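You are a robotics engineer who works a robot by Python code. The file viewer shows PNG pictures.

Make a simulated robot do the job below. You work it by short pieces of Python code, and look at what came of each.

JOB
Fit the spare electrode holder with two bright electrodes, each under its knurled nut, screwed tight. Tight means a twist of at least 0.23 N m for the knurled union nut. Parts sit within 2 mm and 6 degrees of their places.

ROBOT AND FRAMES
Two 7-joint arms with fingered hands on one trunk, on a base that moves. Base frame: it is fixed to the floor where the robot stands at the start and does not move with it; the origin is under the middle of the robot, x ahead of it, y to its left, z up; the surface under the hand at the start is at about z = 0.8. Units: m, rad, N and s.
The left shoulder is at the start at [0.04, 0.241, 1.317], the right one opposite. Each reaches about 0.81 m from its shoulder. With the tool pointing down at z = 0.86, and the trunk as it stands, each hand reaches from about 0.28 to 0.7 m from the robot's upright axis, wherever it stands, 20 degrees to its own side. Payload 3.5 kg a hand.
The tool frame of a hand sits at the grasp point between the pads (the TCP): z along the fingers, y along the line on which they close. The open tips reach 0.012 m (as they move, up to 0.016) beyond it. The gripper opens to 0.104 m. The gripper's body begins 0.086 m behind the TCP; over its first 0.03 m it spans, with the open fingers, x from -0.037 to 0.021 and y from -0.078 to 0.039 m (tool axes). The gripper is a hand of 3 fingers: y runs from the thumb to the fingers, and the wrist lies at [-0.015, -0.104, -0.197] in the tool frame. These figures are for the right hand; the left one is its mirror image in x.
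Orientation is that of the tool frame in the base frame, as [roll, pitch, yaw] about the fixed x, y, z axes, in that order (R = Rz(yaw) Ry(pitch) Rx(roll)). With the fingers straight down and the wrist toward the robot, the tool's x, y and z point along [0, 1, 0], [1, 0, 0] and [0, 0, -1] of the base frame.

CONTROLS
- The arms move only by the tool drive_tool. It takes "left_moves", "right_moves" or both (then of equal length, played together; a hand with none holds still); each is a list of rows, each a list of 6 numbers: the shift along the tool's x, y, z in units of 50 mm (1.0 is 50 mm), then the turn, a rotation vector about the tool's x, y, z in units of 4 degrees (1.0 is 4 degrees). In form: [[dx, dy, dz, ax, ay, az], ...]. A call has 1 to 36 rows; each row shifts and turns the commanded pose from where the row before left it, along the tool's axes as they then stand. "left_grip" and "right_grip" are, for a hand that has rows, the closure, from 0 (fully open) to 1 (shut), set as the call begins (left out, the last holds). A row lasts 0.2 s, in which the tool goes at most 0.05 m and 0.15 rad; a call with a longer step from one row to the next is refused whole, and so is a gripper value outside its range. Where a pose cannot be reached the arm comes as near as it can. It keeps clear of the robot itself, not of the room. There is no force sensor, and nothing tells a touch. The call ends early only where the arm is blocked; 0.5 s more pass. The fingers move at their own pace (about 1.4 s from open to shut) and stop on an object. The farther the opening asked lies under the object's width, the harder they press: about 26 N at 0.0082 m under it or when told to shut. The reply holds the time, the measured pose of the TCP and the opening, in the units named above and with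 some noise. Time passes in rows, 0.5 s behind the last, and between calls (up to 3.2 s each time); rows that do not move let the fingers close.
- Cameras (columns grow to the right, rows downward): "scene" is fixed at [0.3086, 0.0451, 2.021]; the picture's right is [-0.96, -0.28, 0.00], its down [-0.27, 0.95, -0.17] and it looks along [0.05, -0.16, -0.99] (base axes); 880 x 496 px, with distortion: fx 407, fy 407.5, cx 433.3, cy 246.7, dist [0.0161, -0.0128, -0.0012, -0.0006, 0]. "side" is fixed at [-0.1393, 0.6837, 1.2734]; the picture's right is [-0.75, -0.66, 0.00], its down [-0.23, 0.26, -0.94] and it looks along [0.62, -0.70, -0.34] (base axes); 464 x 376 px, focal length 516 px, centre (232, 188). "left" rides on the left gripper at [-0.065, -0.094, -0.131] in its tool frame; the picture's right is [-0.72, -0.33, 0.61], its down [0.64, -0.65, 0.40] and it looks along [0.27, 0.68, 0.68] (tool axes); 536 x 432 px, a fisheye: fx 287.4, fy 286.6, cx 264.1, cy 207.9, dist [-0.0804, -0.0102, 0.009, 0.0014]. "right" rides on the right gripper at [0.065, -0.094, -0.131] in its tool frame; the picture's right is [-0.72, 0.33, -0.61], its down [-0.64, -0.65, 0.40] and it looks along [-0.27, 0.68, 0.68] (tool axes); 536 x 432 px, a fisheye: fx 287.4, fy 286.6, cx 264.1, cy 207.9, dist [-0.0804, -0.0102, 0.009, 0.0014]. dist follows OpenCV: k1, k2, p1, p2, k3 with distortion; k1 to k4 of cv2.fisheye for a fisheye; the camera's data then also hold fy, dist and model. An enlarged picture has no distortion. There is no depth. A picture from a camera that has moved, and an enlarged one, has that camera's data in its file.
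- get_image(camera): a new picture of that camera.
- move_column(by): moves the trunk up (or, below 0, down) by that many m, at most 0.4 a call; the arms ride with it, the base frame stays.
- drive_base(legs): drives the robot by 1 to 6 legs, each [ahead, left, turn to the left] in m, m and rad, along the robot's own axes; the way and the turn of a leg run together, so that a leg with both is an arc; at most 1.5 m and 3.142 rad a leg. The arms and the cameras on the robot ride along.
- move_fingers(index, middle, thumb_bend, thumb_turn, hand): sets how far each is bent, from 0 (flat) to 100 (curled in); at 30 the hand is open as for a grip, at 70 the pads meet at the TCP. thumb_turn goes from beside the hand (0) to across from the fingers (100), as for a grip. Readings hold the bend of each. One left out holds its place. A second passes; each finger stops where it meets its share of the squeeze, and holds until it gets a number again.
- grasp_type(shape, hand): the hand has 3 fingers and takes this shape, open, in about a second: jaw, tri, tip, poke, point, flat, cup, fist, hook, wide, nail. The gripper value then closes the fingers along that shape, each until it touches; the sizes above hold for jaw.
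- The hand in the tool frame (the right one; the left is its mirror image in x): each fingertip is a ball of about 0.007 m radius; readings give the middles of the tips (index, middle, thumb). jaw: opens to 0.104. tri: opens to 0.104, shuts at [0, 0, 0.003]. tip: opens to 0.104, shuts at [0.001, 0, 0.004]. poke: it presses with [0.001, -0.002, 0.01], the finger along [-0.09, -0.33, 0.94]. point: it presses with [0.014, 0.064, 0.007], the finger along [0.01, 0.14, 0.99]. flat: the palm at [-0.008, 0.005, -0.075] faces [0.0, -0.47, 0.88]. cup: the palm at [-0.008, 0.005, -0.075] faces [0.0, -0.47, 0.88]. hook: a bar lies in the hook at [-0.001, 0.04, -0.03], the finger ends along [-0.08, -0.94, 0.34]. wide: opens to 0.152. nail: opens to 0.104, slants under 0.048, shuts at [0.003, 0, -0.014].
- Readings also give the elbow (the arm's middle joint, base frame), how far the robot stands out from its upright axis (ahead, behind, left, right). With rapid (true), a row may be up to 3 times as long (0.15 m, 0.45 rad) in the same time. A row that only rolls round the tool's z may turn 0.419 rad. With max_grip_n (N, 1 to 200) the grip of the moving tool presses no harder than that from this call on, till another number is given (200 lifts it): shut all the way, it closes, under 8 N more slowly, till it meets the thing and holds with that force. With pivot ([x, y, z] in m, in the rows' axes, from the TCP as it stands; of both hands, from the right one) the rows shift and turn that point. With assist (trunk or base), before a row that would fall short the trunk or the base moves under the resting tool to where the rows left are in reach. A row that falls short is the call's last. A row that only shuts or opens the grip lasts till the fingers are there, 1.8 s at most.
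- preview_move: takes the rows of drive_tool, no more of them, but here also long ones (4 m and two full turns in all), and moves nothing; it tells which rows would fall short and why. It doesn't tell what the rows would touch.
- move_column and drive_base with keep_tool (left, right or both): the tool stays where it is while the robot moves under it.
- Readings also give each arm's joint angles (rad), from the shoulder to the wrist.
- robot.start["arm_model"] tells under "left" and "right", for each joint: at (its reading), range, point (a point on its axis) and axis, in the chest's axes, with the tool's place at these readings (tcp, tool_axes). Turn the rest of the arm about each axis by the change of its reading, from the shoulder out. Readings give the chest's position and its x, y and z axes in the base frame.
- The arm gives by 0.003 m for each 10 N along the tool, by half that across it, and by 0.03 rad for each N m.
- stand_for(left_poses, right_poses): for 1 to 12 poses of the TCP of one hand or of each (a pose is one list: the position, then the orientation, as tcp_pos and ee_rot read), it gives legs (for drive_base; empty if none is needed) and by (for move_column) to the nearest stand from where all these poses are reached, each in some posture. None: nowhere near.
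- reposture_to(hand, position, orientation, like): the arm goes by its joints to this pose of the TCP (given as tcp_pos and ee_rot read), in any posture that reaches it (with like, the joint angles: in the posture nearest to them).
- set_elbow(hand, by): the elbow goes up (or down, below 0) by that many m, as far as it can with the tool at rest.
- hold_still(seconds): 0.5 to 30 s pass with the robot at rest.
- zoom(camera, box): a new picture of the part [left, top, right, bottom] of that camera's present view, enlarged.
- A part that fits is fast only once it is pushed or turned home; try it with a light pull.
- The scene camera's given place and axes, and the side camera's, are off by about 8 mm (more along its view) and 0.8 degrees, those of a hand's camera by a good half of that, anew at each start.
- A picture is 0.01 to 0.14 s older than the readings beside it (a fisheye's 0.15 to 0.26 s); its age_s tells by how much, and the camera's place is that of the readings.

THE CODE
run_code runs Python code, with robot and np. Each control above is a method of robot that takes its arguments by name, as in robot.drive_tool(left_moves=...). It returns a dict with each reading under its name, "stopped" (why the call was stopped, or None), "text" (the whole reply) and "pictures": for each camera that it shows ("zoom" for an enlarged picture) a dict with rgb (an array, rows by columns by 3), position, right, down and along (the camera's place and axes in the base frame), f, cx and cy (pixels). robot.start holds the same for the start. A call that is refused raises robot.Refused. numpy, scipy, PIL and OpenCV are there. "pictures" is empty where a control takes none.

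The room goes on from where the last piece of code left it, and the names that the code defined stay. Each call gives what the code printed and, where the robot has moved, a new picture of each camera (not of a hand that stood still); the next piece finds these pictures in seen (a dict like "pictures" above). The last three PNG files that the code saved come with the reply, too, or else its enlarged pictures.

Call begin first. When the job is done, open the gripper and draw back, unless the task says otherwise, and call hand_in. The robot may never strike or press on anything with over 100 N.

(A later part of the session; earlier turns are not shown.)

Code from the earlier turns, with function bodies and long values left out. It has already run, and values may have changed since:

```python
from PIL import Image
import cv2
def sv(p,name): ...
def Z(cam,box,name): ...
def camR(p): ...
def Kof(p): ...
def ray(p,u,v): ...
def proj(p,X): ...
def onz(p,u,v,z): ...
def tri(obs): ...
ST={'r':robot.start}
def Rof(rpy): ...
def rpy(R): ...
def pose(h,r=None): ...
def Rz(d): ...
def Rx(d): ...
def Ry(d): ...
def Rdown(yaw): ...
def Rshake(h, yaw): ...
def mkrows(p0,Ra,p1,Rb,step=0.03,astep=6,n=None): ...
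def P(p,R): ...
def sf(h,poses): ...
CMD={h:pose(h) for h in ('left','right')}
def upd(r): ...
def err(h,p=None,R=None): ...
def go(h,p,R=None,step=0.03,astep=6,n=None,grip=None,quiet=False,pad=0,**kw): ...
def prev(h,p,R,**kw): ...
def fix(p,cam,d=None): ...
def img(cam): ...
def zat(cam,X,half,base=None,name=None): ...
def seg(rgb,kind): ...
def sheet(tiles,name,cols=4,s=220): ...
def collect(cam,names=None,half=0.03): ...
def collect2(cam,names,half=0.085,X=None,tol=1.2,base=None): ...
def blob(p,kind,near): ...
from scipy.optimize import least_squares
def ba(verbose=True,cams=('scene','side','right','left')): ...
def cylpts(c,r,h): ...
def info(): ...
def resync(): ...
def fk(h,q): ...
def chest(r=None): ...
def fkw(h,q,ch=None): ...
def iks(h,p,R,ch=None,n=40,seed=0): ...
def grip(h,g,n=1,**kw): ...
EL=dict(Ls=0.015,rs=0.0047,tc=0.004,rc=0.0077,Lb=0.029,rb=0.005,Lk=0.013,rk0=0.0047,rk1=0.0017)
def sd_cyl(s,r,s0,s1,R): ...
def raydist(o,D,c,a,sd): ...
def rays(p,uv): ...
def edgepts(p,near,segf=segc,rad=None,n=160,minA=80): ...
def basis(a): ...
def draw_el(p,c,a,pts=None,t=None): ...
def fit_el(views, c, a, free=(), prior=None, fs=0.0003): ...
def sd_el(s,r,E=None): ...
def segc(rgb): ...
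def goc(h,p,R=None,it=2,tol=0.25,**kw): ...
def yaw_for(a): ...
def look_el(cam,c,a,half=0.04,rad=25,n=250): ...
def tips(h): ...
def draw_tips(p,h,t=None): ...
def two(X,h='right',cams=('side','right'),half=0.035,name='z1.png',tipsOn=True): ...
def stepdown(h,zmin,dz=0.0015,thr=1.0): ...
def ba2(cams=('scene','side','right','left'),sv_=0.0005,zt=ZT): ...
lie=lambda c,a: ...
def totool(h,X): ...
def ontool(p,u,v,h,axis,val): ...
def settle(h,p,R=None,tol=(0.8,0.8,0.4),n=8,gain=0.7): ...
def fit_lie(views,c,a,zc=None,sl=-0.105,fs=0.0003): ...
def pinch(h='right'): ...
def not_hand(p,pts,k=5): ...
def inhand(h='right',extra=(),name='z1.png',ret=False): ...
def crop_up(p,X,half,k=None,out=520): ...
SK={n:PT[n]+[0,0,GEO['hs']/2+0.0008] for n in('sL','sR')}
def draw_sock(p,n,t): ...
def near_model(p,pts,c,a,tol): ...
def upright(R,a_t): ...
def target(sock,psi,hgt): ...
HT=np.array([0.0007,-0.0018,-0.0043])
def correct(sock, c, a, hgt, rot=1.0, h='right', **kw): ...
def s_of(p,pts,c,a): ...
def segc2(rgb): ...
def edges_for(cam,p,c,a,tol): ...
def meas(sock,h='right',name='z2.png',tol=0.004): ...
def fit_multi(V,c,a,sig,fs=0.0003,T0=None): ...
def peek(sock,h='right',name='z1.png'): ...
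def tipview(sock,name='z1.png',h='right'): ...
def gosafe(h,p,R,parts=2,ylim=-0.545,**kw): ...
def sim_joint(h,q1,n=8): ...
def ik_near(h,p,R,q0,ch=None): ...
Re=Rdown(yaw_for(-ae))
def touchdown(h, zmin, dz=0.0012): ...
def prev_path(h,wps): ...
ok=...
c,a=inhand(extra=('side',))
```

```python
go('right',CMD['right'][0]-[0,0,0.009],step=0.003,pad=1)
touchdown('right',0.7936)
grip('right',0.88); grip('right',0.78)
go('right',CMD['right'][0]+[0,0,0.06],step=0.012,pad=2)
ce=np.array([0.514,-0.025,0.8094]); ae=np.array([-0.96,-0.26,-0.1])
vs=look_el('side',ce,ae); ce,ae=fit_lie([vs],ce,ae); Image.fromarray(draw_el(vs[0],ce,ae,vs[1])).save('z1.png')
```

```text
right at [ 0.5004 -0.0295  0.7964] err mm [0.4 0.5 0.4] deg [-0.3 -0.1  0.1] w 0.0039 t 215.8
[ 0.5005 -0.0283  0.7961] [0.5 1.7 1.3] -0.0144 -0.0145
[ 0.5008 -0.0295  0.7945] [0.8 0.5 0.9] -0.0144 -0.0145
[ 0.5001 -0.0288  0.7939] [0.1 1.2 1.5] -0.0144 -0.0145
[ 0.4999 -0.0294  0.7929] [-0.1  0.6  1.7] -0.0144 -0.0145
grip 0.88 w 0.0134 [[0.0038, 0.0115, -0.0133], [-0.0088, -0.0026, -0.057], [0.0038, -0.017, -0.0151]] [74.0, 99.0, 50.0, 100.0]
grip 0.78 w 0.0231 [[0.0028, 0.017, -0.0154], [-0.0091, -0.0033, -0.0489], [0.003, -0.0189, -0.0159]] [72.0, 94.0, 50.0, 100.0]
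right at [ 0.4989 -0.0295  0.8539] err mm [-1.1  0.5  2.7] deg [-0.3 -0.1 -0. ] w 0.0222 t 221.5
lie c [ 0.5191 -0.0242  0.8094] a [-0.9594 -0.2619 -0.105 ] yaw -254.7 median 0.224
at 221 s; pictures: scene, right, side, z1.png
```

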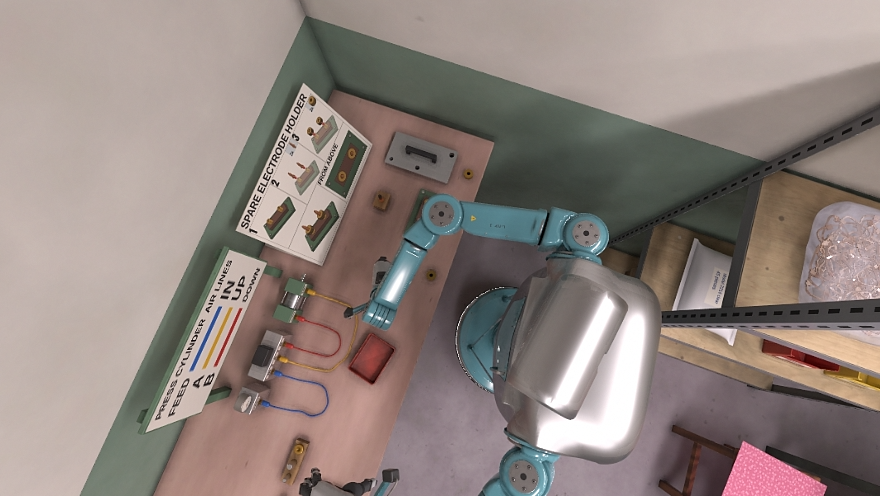

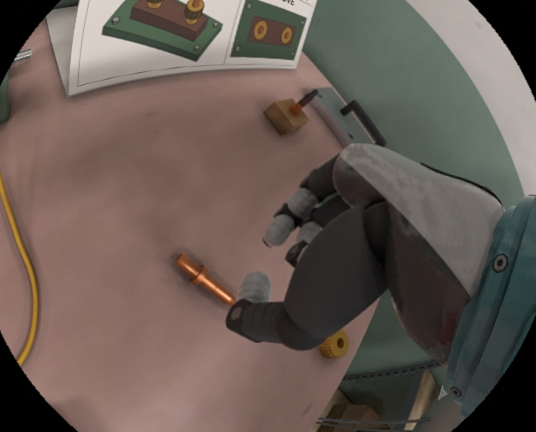

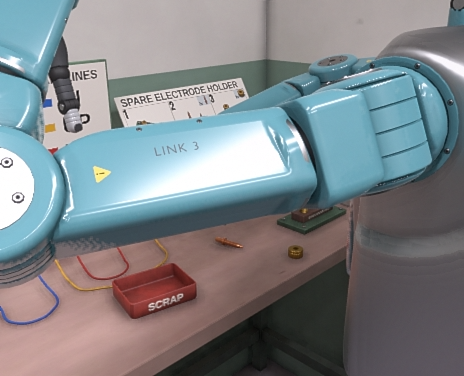

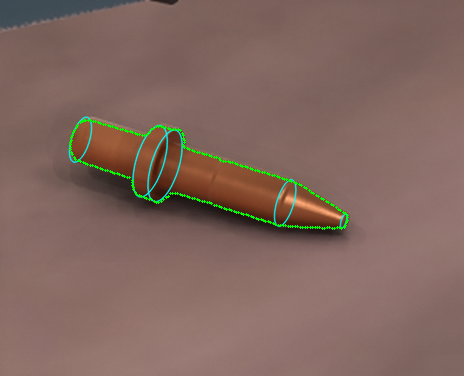

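```python
ok=gosafe('right',[0.505,-0.03,0.88],Rdown(15),parts=2,astep=7)
if ok: ok=gosafe('right',[0.52,-0.035,0.87],Rdown(105),parts=3,astep=7,pad=1)
v=look_el('right',ce,ae); ce,ae=fit_lie([(v[0],not_hand(v[0],v[1]))],ce,ae); Image.fromarray(draw_el(v[0],ce,ae,v[1])).save('z1.png')
vc=look_el('scene',ce,ae); Image.fromarray(draw_el(vc[0],ce,ae,vc[1])).save('z2.png')
```

```text
right [0.5032, -0.0289, 0.8681] err [0.7 1.1 2.5] elbow [0.3705, -0.2507, 1.161] right extent -0.31 q [1.74, 0.241, -1.92, 1.782, 0.942, -1.578, 2.171]
right [0.5063, -0.0296, 0.8817] err [1.3 0.4 1.7] elbow [0.3503, -0.3222, 1.1875] right extent -0.389 q [1.857, 0.48, -2.012, 1.953, 0.813, -1.037, 1.524]
right [0.5117, -0.0311, 0.8777] err [1.7 0.6 1. ] elbow [0.3364, -0.3371, 1.2075] right extent -0.408 q [1.93, 0.527, -2.154, 1.831, 1.087, -0.538, 0.846]
right [0.5149, -0.0325, 0.876] err [-0.1  0.8  2.7] elbow [0.3391, -0.3453, 1.1661] right extent -0.417 q [1.768, 0.565, -1.934, 1.592, 1.895, -0.623, -0.482]
right [0.5196, -0.0348, 0.8707] err [-0.4  0.2  0.7] elbow [0.3529, -0.3101, 1.1346] right extent -0.377 q [1.616, 0.44, -1.721, 1.237, 2.166, -1.065, -1.257]
lie c [ 0.5169 -0.0225  0.8094] a [-0.9454 -0.3086 -0.105 ] yaw -251.9 median 0.158
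at 230 s; pictures: scene, right, side, z1.png, z2.png
```

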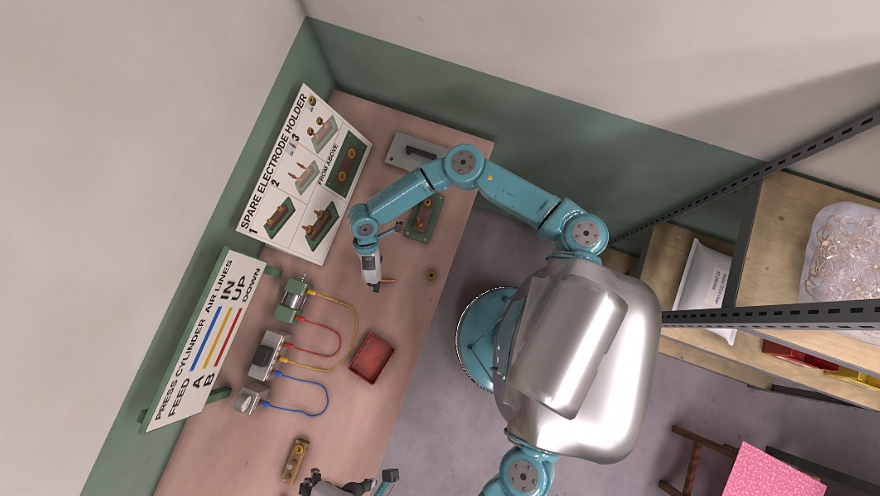

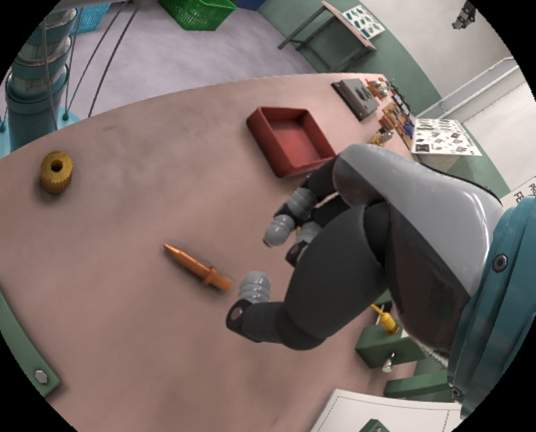

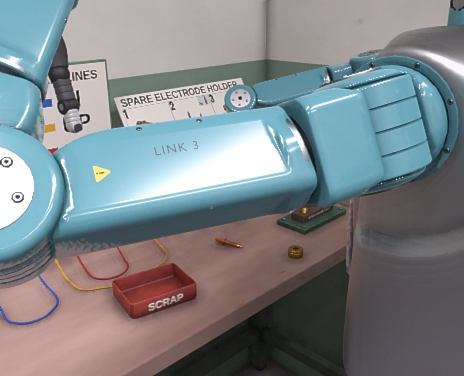

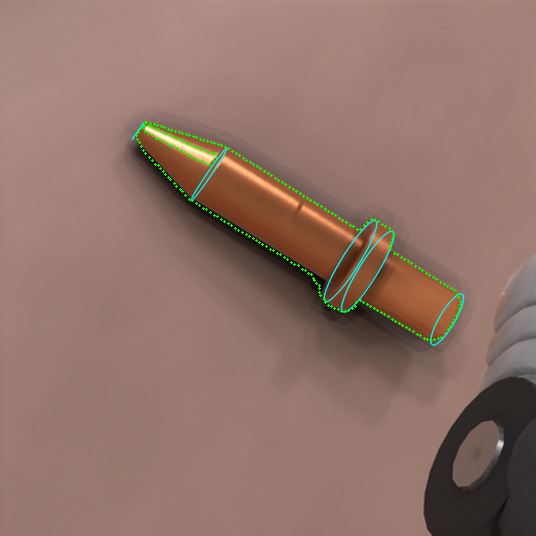

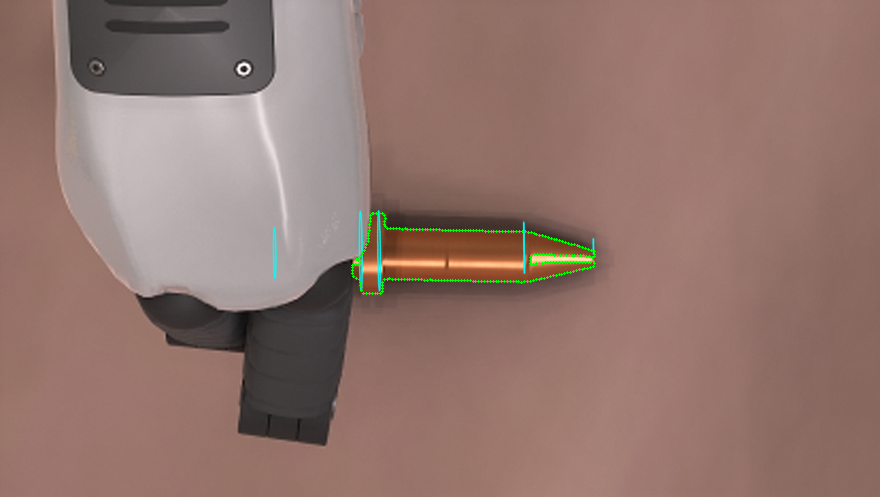

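```python
Re=Rdown(106.5); ge=ce+ae*0.0145-Re@pinch(); print(ge)
goc('right',[ge[0],ge[1],0.812],Re,it=1,step=0.012)
v=look_el('right',ce,ae); ce,ae=fit_lie([(v[0],not_hand(v[0],v[1]))],ce,ae); ge=ce+ae*0.0145-Re@pinch(); print(ge)
goc('right',[ge[0],ge[1],0.799],step=0.005,it=0); settle('right',[ge[0],ge[1],0.799],tol=(0.9,0.9,1.5),n=4)
t=touchdown('right',0.789)
ps=two(ce+ae*0.014,cams=('side','right'),tipsOn=False)
```

```text
[ 0.506  -0.0265  0.7933]
right at [ 0.5058 -0.0252  0.813 ] err [-0.2  1.3  1. ] [-0.1 -0.2 -0.1] w 0.0223 elbow [0.3485, -0.2981, 1.0973]
lie c [ 0.5171 -0.0222  0.8094] a [-0.958  -0.2668 -0.105 ] yaw -254.4 median 0.136
[ 0.506  -0.0256  0.7933]
right at [ 0.5064 -0.0254  0.7986] err [ 0.4  0.2 -0.4] [-0.1 -0.2 -0.1] w 0.0223 elbow [0.3525, -0.2936, 1.0895]
right at [ 0.5064 -0.0254  0.7986] err [ 0.4  0.2 -0.4] [-0.1 -0.2 -0.1] tries 0
[ 0.5065 -0.0246  0.7962] [0.9 1.6 0.6] -0.0132 -0.0159
[ 0.5054 -0.0254  0.7959] [-0.2  0.8  1.5] -0.0132 -0.0159
[ 0.5058 -0.0252  0.7951] [0.2 1.  1.9] -0.0132 -0.0159
[ 0.506  -0.0259  0.7945] [0.4 0.3 2.5] -0.0132 -0.0159
[ 0.5058 -0.0248  0.7925] [0.2 1.4 1.7] -0.0144 -0.0159
[ 0.5058 -0.0246  0.7921] [0.2 1.6 2.5] -0.0144 -0.0159
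[ 0.5054 -0.0245  0.7935] [-0.2  1.7  5.1] -0.0152 -0.0153
[ 0.5055 -0.0248  0.7937] [-0.1  1.4  6.5] -0.0152 -0.0154
touch
at 238 s; pictures: scene, right, side, z1.png
```

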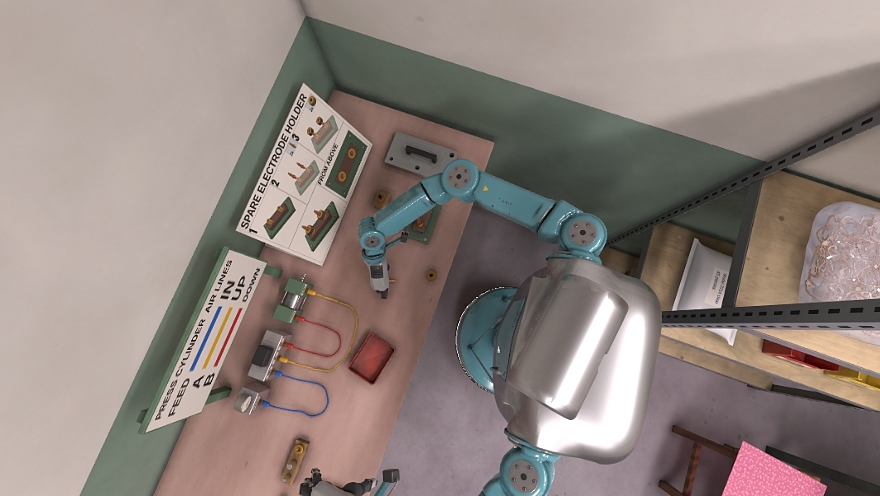

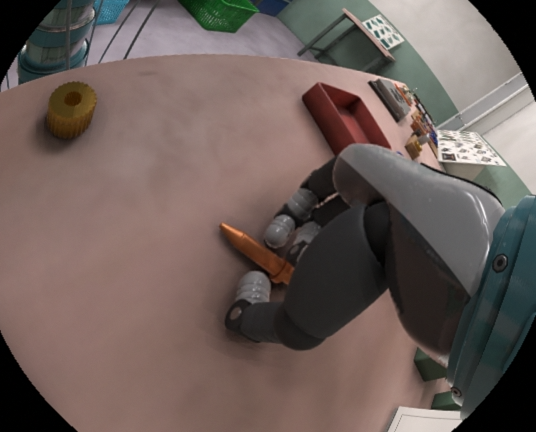

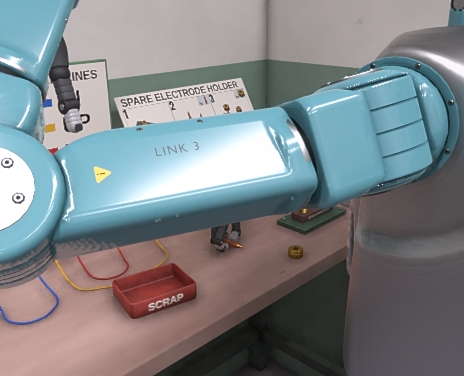

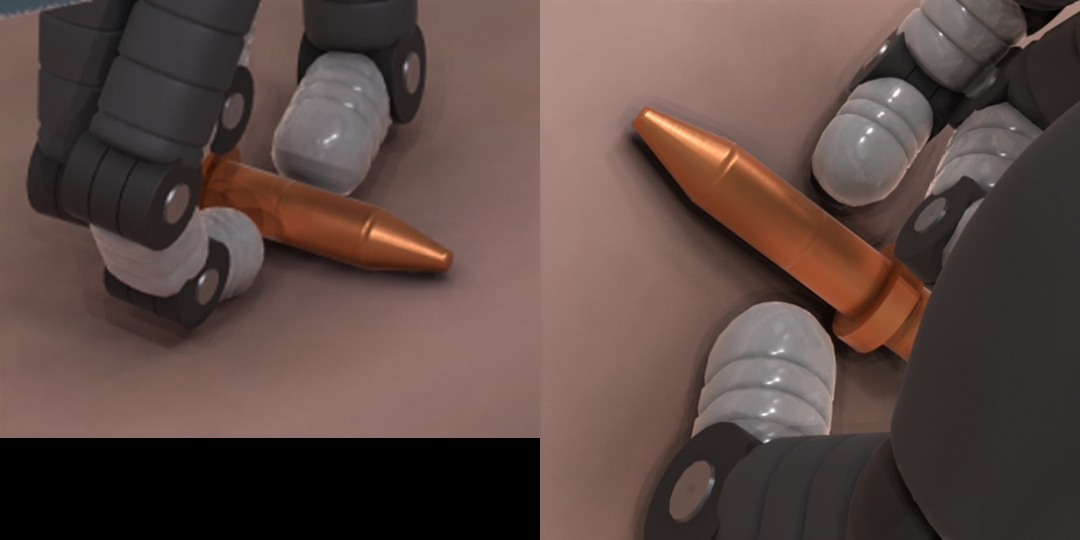

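```python
go('right',CMD['right'][0]+[0,0,0.0042],pad=1)
grip('right',1.0,max_grip_n=5); upd(robot.hold_still(seconds=1)); print(pose('right')[0],ST['r']['right_width'],ST['r']['right_fingertips'])
ps=two(ce+ae*0.014,cams=('side','right'),tipsOn=False,name='z2.png')
if 0.003<ST['r']['right_width']<0.0085:
    go('right',CMD['right'][0]+[0,0,0.022],step=0.006,pad=1)
    IH=[np.array([-0.012,-0.001,-0.015]),np.array([0.996,0,0.085])]
    inhand(extra=('side',))
```

```text
right at [ 0.5057 -0.0264  0.794 ] err mm [ 0.1 -0.2  2.6] deg [-0.1 -0.3 -0.3] w 0.0222 t 238.7
grip 1.0 w 0.0056 [[0.0038, 0.0072, -0.0136], [-0.008, -0.0046, -0.0499], [0.0035, -0.0127, -0.0157]] [75.0, 95.0, 50.0, 100.0]
[ 0.507  -0.025   0.7936] 0.0038 [[0.004, 0.0079, -0.0132], [-0.0078, -0.0025, -0.0566], [0.0035, -0.0127, -0.0157]]
right at [ 0.5045 -0.026   0.8137] err mm [-1.1  0.2  0.3] deg [-0.3 -0.3 -0. ] w 0.0035 t 242.3
fit c [ 0.517  -0.0238  0.8288] a [-0.9422 -0.3299 -0.059 ] median res mm 0.122
in hand c [-0.0127 -0.0015 -0.015 ] a [ 0.9972 -0.0488  0.0563] tips [0.004, 0.0079, -0.0132] [0.0035, -0.0127, -0.0157] w 0.0035
at 242 s; pictures: scene, right, side, z2.png, z1.png
```

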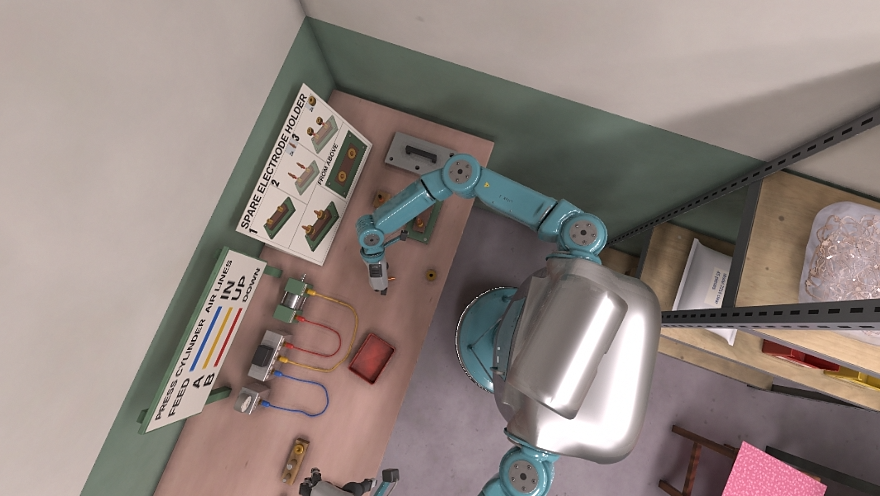

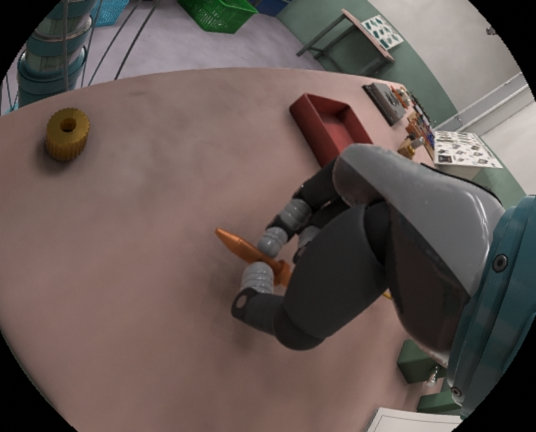

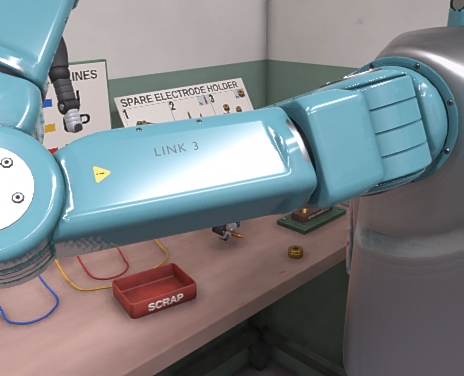

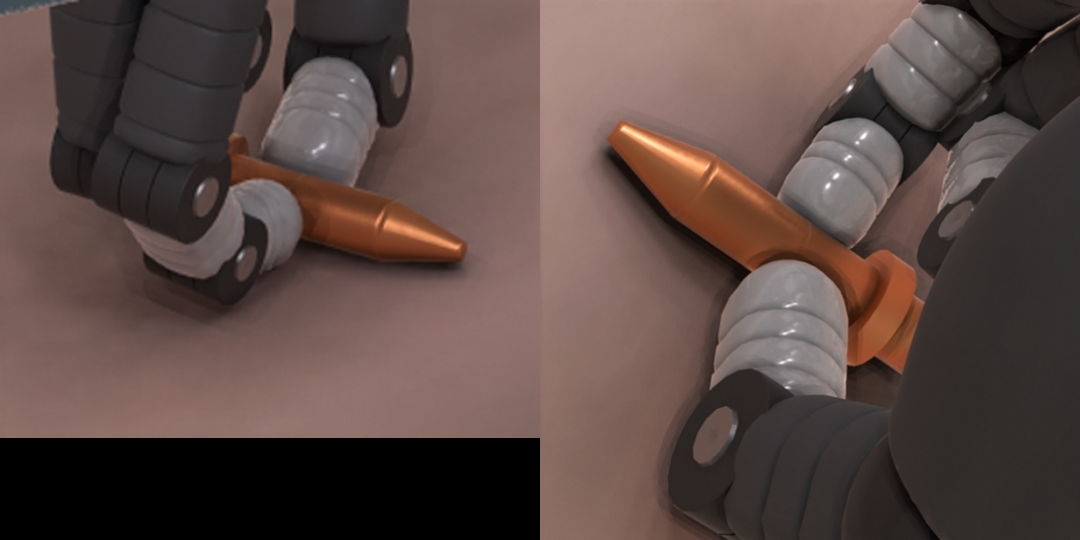

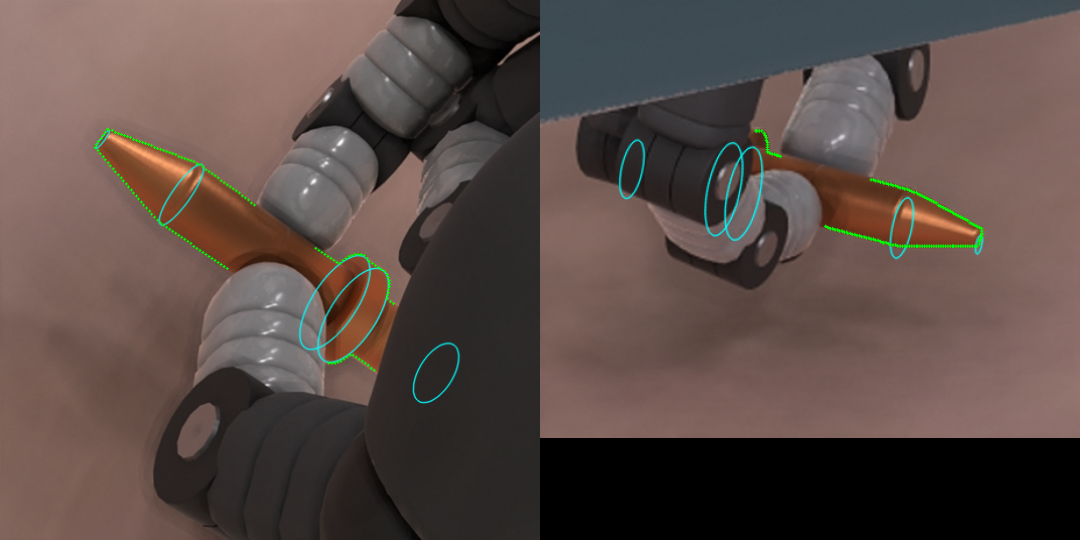

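```python
upd(robot.hold_still(seconds=0.5)); print(err('right'),ST['r']['right_width'])
go('right',CMD['right'][0]+[0,0,0.07],step=0.02)
ok=gosafe('right',[0.52,-0.08,0.89],Rdown(30),parts=2,astep=6)
r=upd(robot.move_column(by=0.07)); resync(); info()
ok=gosafe('right',[0.52,-0.25,0.965],Rdown(30),parts=2,ylim=-0.54)
R=Rshake('right',38); print(prev('right',[0.47,-0.285,0.955],R))
```

```text
(array([-1.1223,  0.2658,  0.4   ]), array([-0.1486, -0.2232, -0.0225])) 0.0035
right at [ 0.5078 -0.0257  0.8844] err mm [2.2 0.5 1. ] deg [-0.3 -0.3 -0. ] w 0.0035 t 244.0
right [0.5133, -0.0526, 0.887] err [0.5 0.5 0.3] elbow [0.3278, -0.3628, 1.1838] right extent -0.435 q [1.838, 0.632, -1.991, 1.684, 1.81, -0.578, -0.291]
right [0.5222, -0.0791, 0.8919] err [2.2 0.9 1.9] elbow [0.3207, -0.3715, 1.2004] right extent -0.443 q [1.922, 0.667, -2.075, 1.918, 0.974, -0.735, 1.058]
base [-0.0082, 0.0361, 0.003] out [0.574, 0.24, 0.584, 0.482] chest [0.0309, 0.0342, 1.2377] [ 0.1042 -0.0001  0.9946] travel [-0.333, 0.421]
left [0.415, 0.396, 1.2211] [-3.14, -0.001, 1.742] elbow [0.1921, 0.5416, 1.2085] q [1.319, 1.119, -0.396, 2.105, 1.262, -2.016, 0.808]
right [0.5218, -0.0787, 0.9616] [3.138, 0.007, 2.097] elbow [0.2859, -0.3769, 1.1514] q [1.307, 0.702, -1.351, 1.838, 0.911, -1.087, 0.656]
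right [0.5184, -0.1652, 0.9631] err [-2.5 -0.9 -0.2] elbow [0.2392, -0.4307, 1.1645] right extent -0.5 q [1.278, 0.929, -1.307, 1.857, 1.066, -0.984, 0.45]
right [0.5186, -0.2505, 0.9645] err [-1.4 -0.5 -0.5] elbow [0.1953, -0.4661, 1.179] right extent -0.532 q [1.246, 1.11, -1.262, 1.791, 1.274, -0.895, 0.168]
every row is in reach
right fingertips at the last pose, as now bent (base frame): [[0.462, -0.299, 0.959], [0.421, -0.318, 0.947], [0.448, -0.285, 0.957]]
at 251 s; pictures: scene, right, left, side
```

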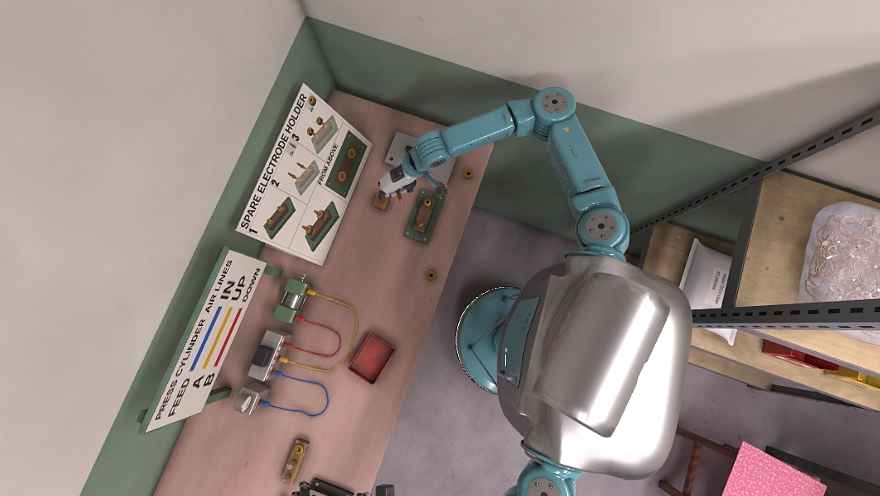

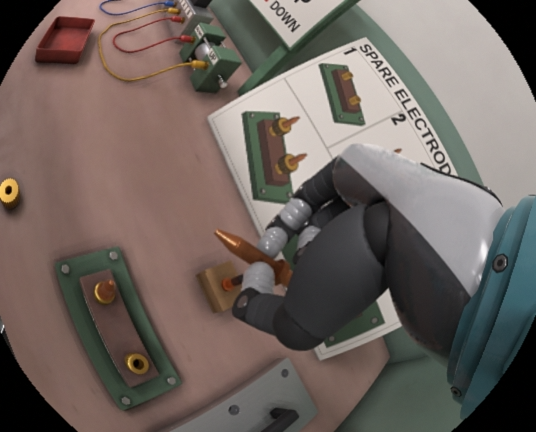

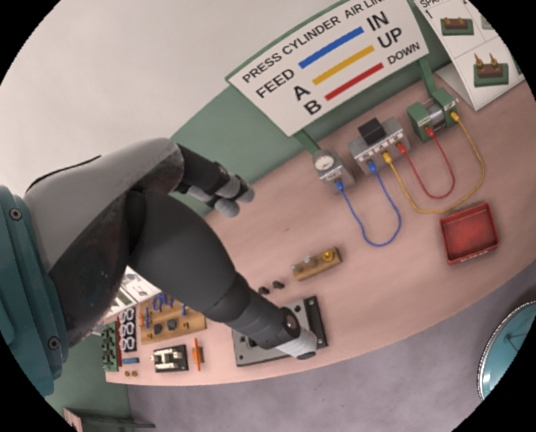

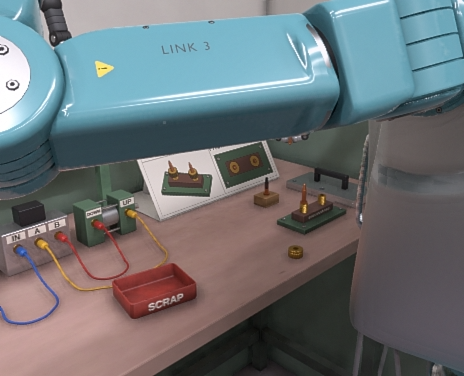

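```python
r=upd(robot.set_elbow(hand='right',by=-0.13)); print(r['right_elbow'],r['stands out'],r['right_joint angles'],err('right'))
ok=gosafe('right',[0.47,-0.28,0.955],Rshake('right',38),parts=4,ylim=-0.535,astep=5)
info()
```

```text
[0.1931, -0.4001, 1.053] [0.573, 0.24, 0.583, 0.509] [0.641, 0.726, -0.302, 1.789, 0.963, -1.398, -0.096] (array([-1.5, -0.3, -0.6]), array([0.265 , 0.1139, 0.0346]))
right [0.5053, -0.2588, 0.9626] err [-2.2 -1.3  0.1] elbow [0.1229, -0.4006, 1.0179] right extent -0.469 q [0.304, 0.702, 0.014, 1.868, 1.089, -1.124, 0.079]
right [0.4919, -0.2664, 0.9599] err [-3.1 -1.4 -0.1] elbow [0.0613, -0.3549, 0.9718] right extent -0.443 q [0.04, 0.492, 0.269, 1.92, 1.164, -0.892, 0.176]
right [0.4801, -0.2731, 0.9589] err [-2.4 -0.6  1.4] elbow [0.015, -0.2846, 0.9465] right extent -0.423 q [-0.105, 0.227, 0.389, 1.943, 1.269, -0.661, 0.237]
right [0.4675, -0.2808, 0.955] err [-2.5 -0.8  0. ] elbow [-0.0284, -0.2804, 0.9531] right extent -0.367 q [-0.264, 0.225, 0.222, 1.948, 1.482, -0.147, 0.387]
base [-0.0083, 0.0361, 0.003] out [0.496, 0.24, 0.583, 0.403] chest [0.0301, 0.0359, 1.2391] [ 0.103  -0.0001  0.9947] travel [-0.333, 0.421]
left [0.4146, 0.3958, 1.2218] [-3.133, 0.003, 1.741] elbow [0.195, 0.5449, 1.2141] q [1.325, 1.114, -0.4, 2.096, 1.262, -2.021, 0.806]
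right [0.4675, -0.2808, 0.955] [-1.243, -1.563, -1.235] elbow [-0.0284, -0.2804, 0.9531] q [-0.264, 0.225, 0.222, 1.948, 1.482, -0.147, 0.387]
at 260 s; pictures: scene, right, side
```

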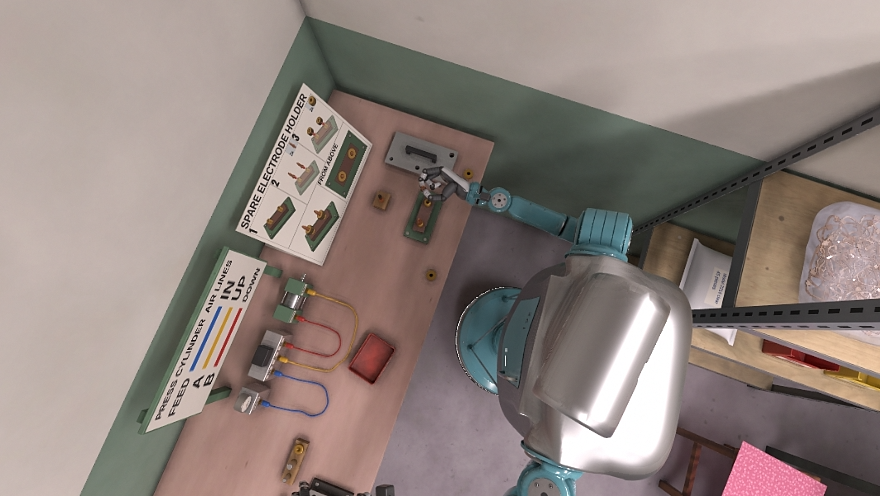

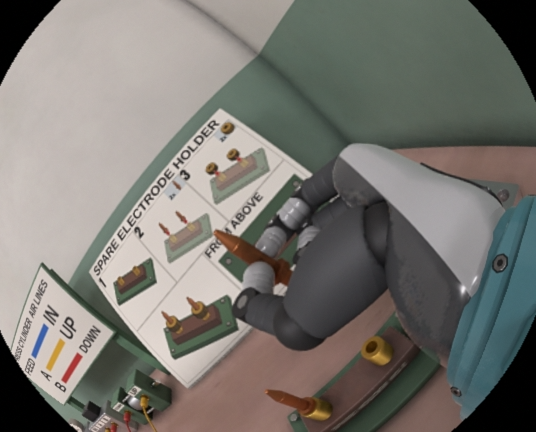

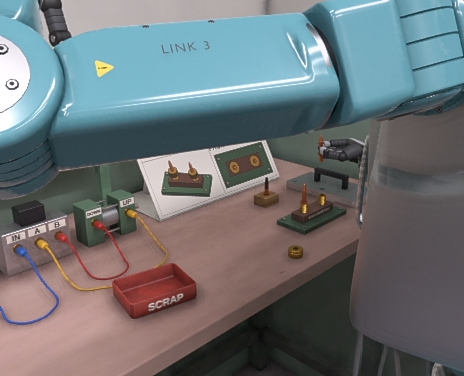

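```python
IH=[np.array([-0.0127+0.004,-0.001,-0.015]),np.array([0.9972,-0.0488,0.0563])]; HT[:]=[0.001,-0.0015,-0.0043]
tp,R=target('sR',38,0.02); print(tp)
ok=gosafe('right',tp,R,parts=2,step=0.015,pad=1)
c,a=meas('sR',tol=0.003)
```

```text
[ 0.4586 -0.2771  0.8993]
right [0.4622, -0.28, 0.9279] err [-2.1 -1.5  0.8] elbow [-0.0217, -0.2352, 0.9452] right extent -0.365 q [-0.229, 0.061, 0.321, 1.85, 1.81, -0.311, -0.044]
right [0.4551, -0.2764, 0.9009] err [-3.5  0.7  1.6] elbow [-0.0145, -0.2113, 0.9422] right extent -0.364 q [-0.204, -0.019, 0.382, 1.745, 1.97, -0.421, -0.25]
end-socket mm [-1.  -0.4 22.7] tilt deg [-2.3  3.9] IH [-0.0077  0.     -0.0134] [ 0.9892 -0.1313  0.0646] handT [-7.7 -2.  -2.5] w 0.0042
at 262 s; pictures: scene, right, side, z2.png
```

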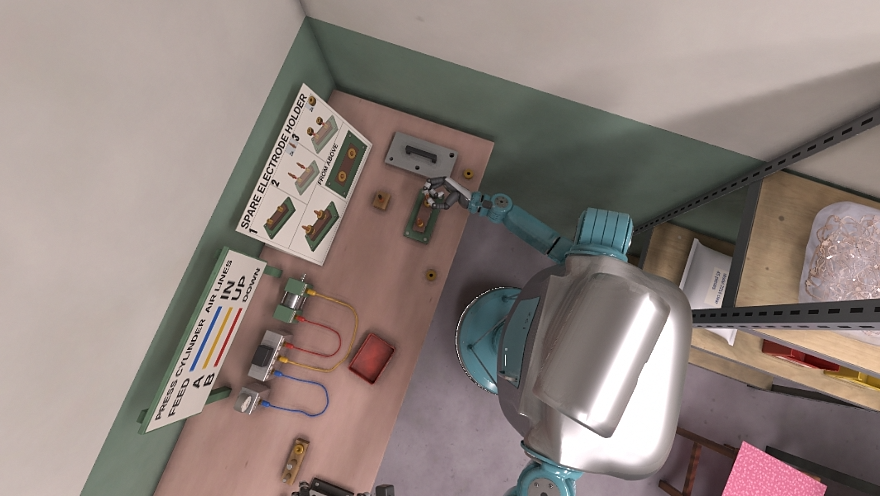

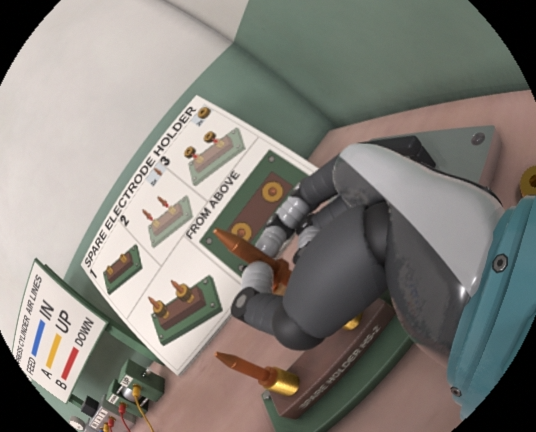

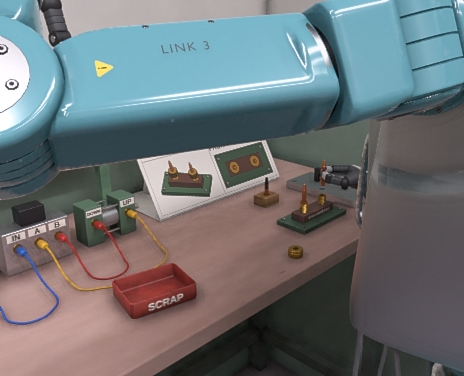

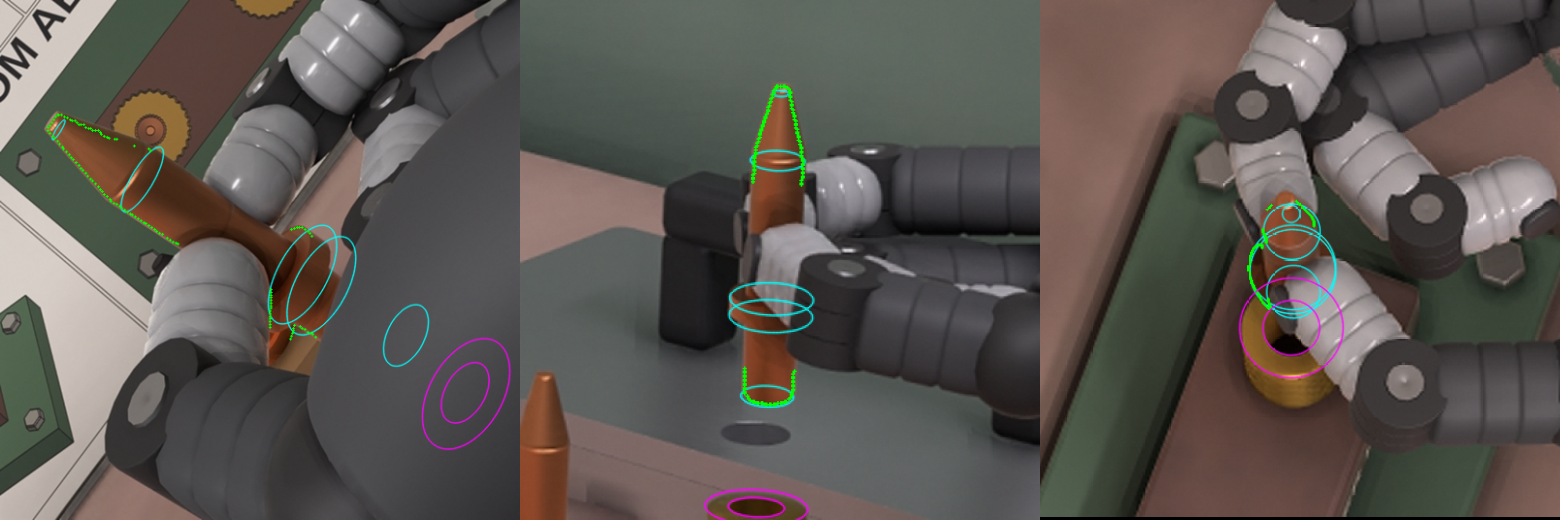

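```python
r=upd(robot.set_elbow(hand='right',by=0.02)); print(r['right_elbow'],r['stands out'],r['right_joint angles'],err('right'))
IH=[np.array([-0.0087,-0.001,-0.015]),np.array([0.9972,-0.0488,0.0563])]; HT[:]=[0.001,-0.0015,-0.0043]
p,R=pose('right'); c=p+R@IH[0]; a=R@IH[1]
PS=[(cam,fix(zat(cam,c+a*0.012+(HT if cam=='right' else 0),half),cam)) for cam,half in (('right',0.036),('side',0.05),('scene',0.03))]
def cop(rgb):
    A=cv2.GaussianBlur(rgb,(0,0),0.8).astype(float)+2; return (A[...,0]-A[...,1])/A.sum(2),(A[...,0]-A[...,2])/A.sum(2)
tl=[]
for (cam,q),sl in zip(PS,(np.s_[:,:],np.s_[:,44:420],np.s_[:,190:690])): tl.append(q['rgb'][sl])
for (cam,q),sl in zip(PS,(np.s_[:,:],np.s_[:,44:420],np.s_[:,190:690])):
    m1,m2=cop(q['rgb']); tl.append(cv2.applyColorMap(np.uint8(np.clip((m1+0.5*m2)/0.6,0,1)*255),cv2.COLORMAP_JET)[...,::-1][sl].copy())
sheet(tl,'z1.png',cols=3,s=520)
```

```text
[-0.0277, -0.2435, 0.9454] [0.496, 0.24, 0.583, 0.401] [-0.244, 0.103, 0.265, 1.749, 2.255, -0.298, -0.442] (array([-3.017 ,  0.6532,  1.7176]), array([0.0541, 0.2503, 0.0306]))
at 262 s; pictures: scene, side, z1.png
```

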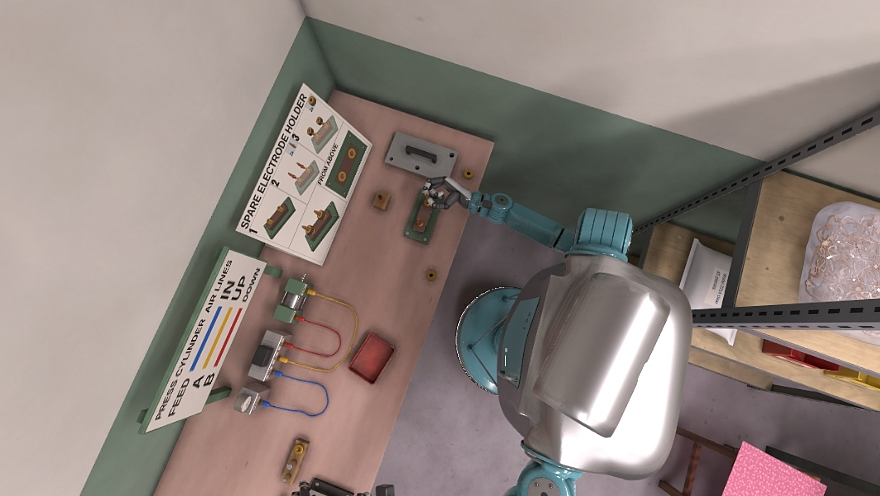

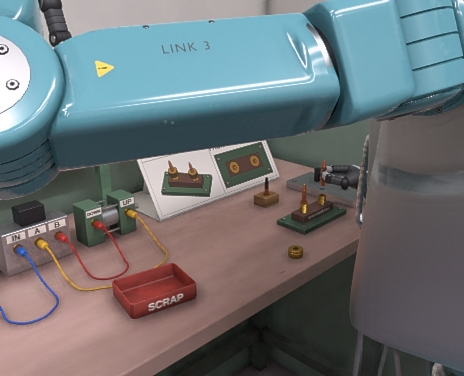

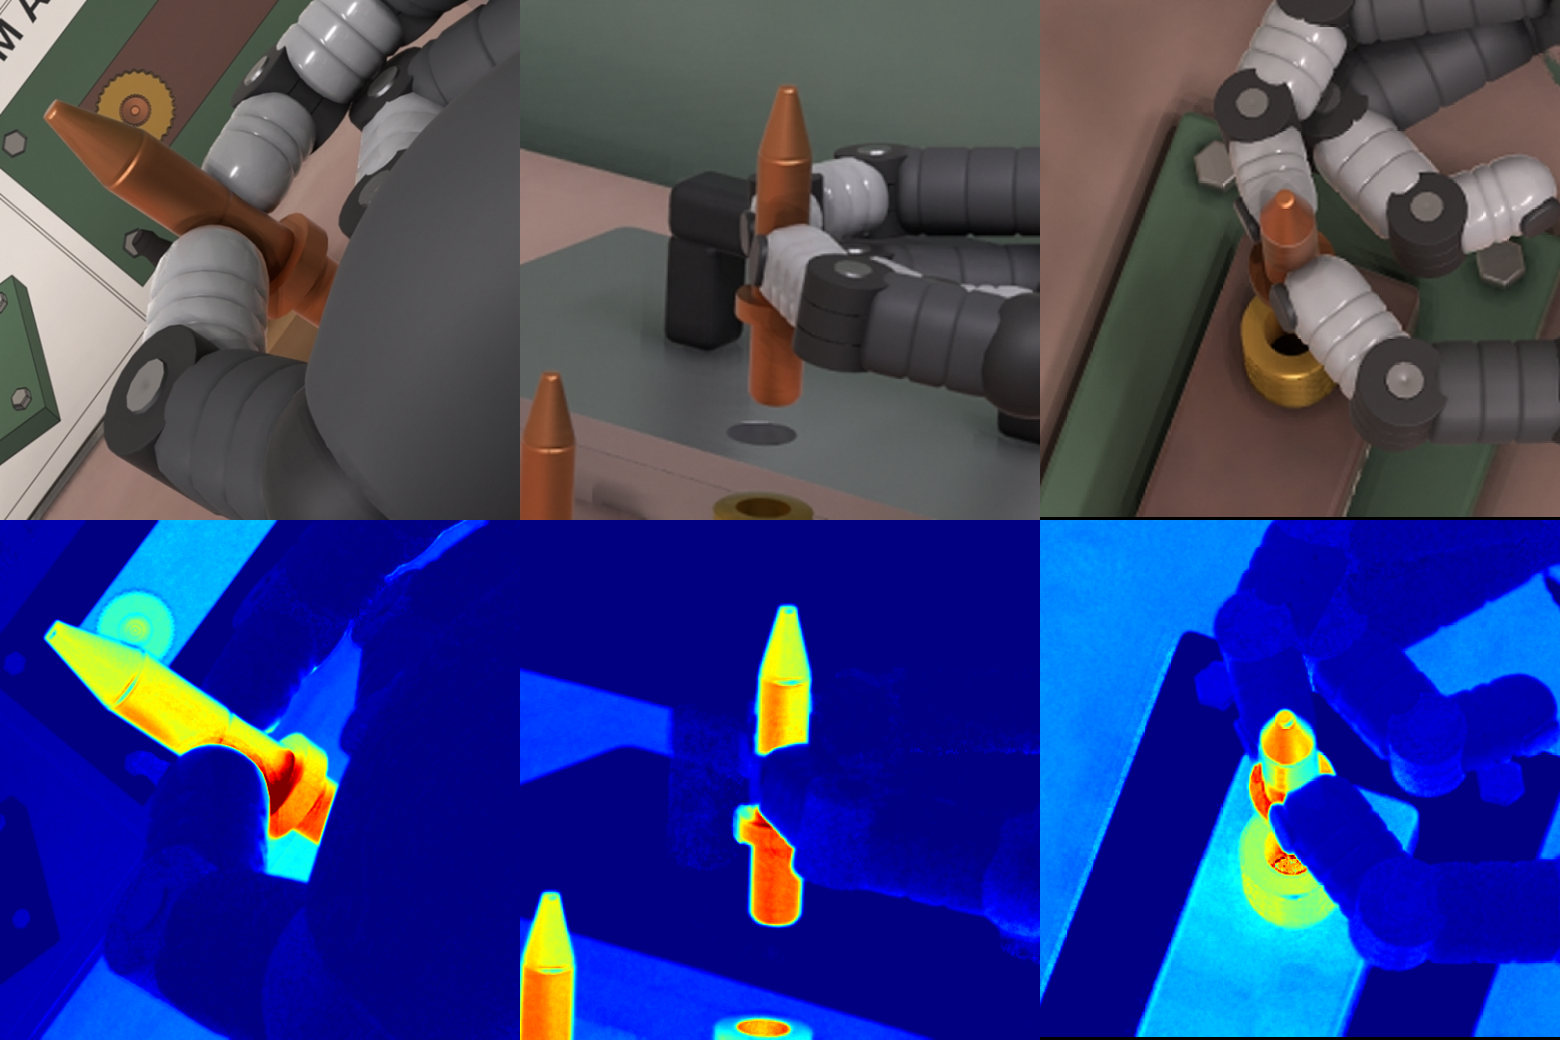

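```python
def cmap(rgb):
    m1,m2=cop(rgb); return m1+0.5*m2
def scene_tip(sc,X):
    A=sc['rgb'].astype(float); m=cv2.GaussianBlur(A[...,0]-0.6*A[...,2],(0,0),2.5); u0,v0=proj(sc,X); yy,xx=np.mgrid[:m.shape[0],:m.shape[1]]; m[np.hypot(xx-u0,yy-v0)>45]=0
    vv,uu=np.unravel_index(m.argmax(),m.shape); return np.array([uu,vv],float)
def edges_for(cam,p,c,a,tol):
    e=edgepts(p,proj(p,[c+a*s for s in np.linspace(-0.016,0.044,13)]),segf=lambda rgb:cmap(rgb)>(0.27 if cam=='scene' else 0.2 if cam=='side' else 0.235),rad=25,n=400,minA=40)
    e=near_model(p,e,c,a,tol); s=s_of(p,e,c,a)
    if cam=='side': e=e[(s>0.026)|((s<-0.009)&(s>-0.021)&(proj(p,SK[ST['sock']])[1]-e[:,1]>9))]
    elif cam=='scene':
        e=not_hand(p,e,2); e=e[e[:,1]<proj(p,c)[1]+2]
    else: e=e[(s>0.022)|((s>-0.002)&(s<0.005))]
    return e
def fit_multi(V,c,a,sig,fs=0.0003,T0=None,kp=None):
    u,v=basis(a); RY=[rays(p,uv) for p,uv in V]; n=len(V); Lt=EL['tc']+EL['Lb']+EL['Lk']
    def un(x):
        aa=a+x[3]/0.03*u+x[4]/0.03*v; return c+x[:3],aa/np.linalg.norm(aa),x[5:].reshape(n,3)
    def res(x):
        cc,aa,T=un(x); out=[]
        for (o,D),t in zip(RY,T):
            if len(D)==0: continue
            d=raydist(o,D,cc+t,aa,sd_el)/fs; d=np.sign(d)*np.sqrt(SC[0]**2*np.log1p((d/SC[0])**2)); out.append(d*np.sqrt(min(1,40/max(1,len(d)))))
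        if kp is not None: o,d=kp; w=cc+aa*Lt-o; out.append((w-d*(w@d))/0.00007)
        out.append(((T-TP)/np.array(sig)[:,None]).ravel()); out.append(x[:5]/0.02); return np.concatenate(out)
    x=np.zeros(5+3*n); TP=np.zeros((n,3)) if T0 is None else T0*np.array([1,0,0])[:,None]; x[5:]=TP.ravel()
    for s_ in (4,1):
        SC=[s_]; s=least_squares(res,x,x_scale=0.001,max_nfev=30); x=s.x
    return un(x)
def meas(sock,h='right',name='z2.png',tol=0.003,PS=None):
    ST['sock']=sock; p,R=pose(h); c=p+R@IH[0]; a=R@IH[1]
    PS=PS or [(cam,fix(zat(cam,c+a*0.012+(HT if cam==h else 0),half),cam)) for cam,half in ((h,0.036),('side',0.05),('scene',0.03))]
    kp=scene_tip(PS[2][1],c+a*0.045); T=np.array([HT,np.zeros(3),np.zeros(3)])
    for tl_ in (tol,0.0012,0.0008):
        V=[(q,edges_for(cam,q,c+t,a,tl_)) for (cam,q),t in zip(PS,T)]
        c,a,T=fit_multi(V,c,a,[0.001,0.0001,0.0001],T0=T,kp=ray(PS[2][1],*kp))
    IH[0]=(c-p)@R; IH[1]=a@R; end=c-a*EL['Ls']; HT[:]=T[0]
    print('end-socket mm',((end-SK[sock])*1000).round(1),'tilt deg',np.degrees(a[:2]).round(1),'IH',IH[0],IH[1],'handT',(T[0]*1000).round(1),'w',ST['r'][h+'_width'])
    tl=[draw_sock(v[0],sock,draw_el(v[0],c+t,a,v[1])) for v,t in zip(V,T)]; tl[2]=tl[2][:,190:690]; tl[1]=tl[1][:,44:420]
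    sheet(tl,name,cols=3,s=520); ST['PS']=PS; return c,a
c,a=meas('sR',PS=PS)
```

```text
end-socket mm [-1.6  0.6 22.7] tilt deg [-0.7  1.7] IH [-0.0078 -0.0006 -0.0137] [ 0.9946 -0.0829  0.0624] handT [ 2.2 -1.4 -2. ] w 0.0042
at 262 s; pictures: z2.png
```

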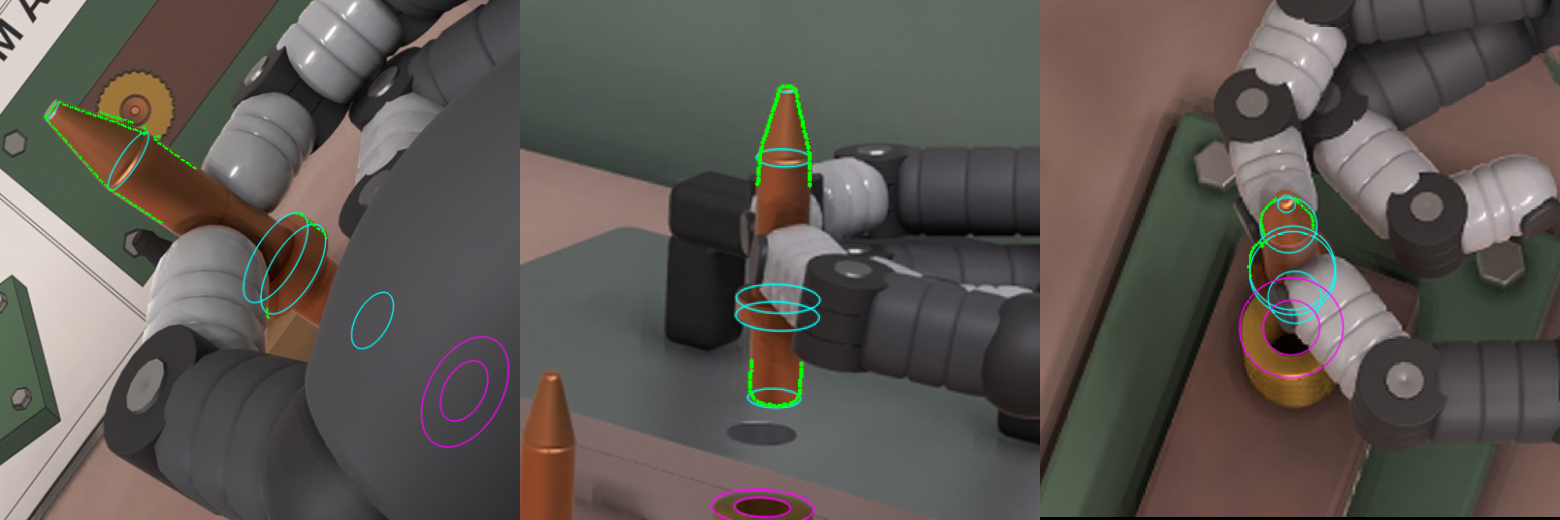

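```python
_st=scene_tip
def scene_tip(sc,X): return _st(sc,X)-np.array([0.00035,0.00092])*sc['f']/1.13
c,a=meas('sR',PS=PS,tol=0.0015)
correct('sR',c,a,0.005)
c,a=meas('sR',tol=0.002); print(ST['r']['right_elbow'],ST['r']['right_joint angles'])
```

```text
end-socket mm [-1.5  0.2 22.5] tilt deg [-0.2  1.3] IH [-0.0079 -0.0001 -0.0138] [ 0.9954 -0.0717  0.064 ] handT [ 3.  -0.5 -2. ] w 0.0042
right at [ 0.4569 -0.2773  0.8826] err mm [-3.3  0.5  0.7] deg [ 0.3  0.2 -0.1] w 0.0042 t 263.2
end-socket mm [0.  1.3 4.5] tilt deg [-0.2 -0.4] IH [-0.0075 -0.0009 -0.0128] [ 0.9957 -0.0711  0.0598] handT [ 3.3 -2.2 -4.2] w 0.0042
[-0.0191, -0.2328, 0.9428] [-0.215, 0.07, 0.288, 1.665, 2.299, -0.361, -0.499]
at 263 s; pictures: scene, right, side, z2.png
```

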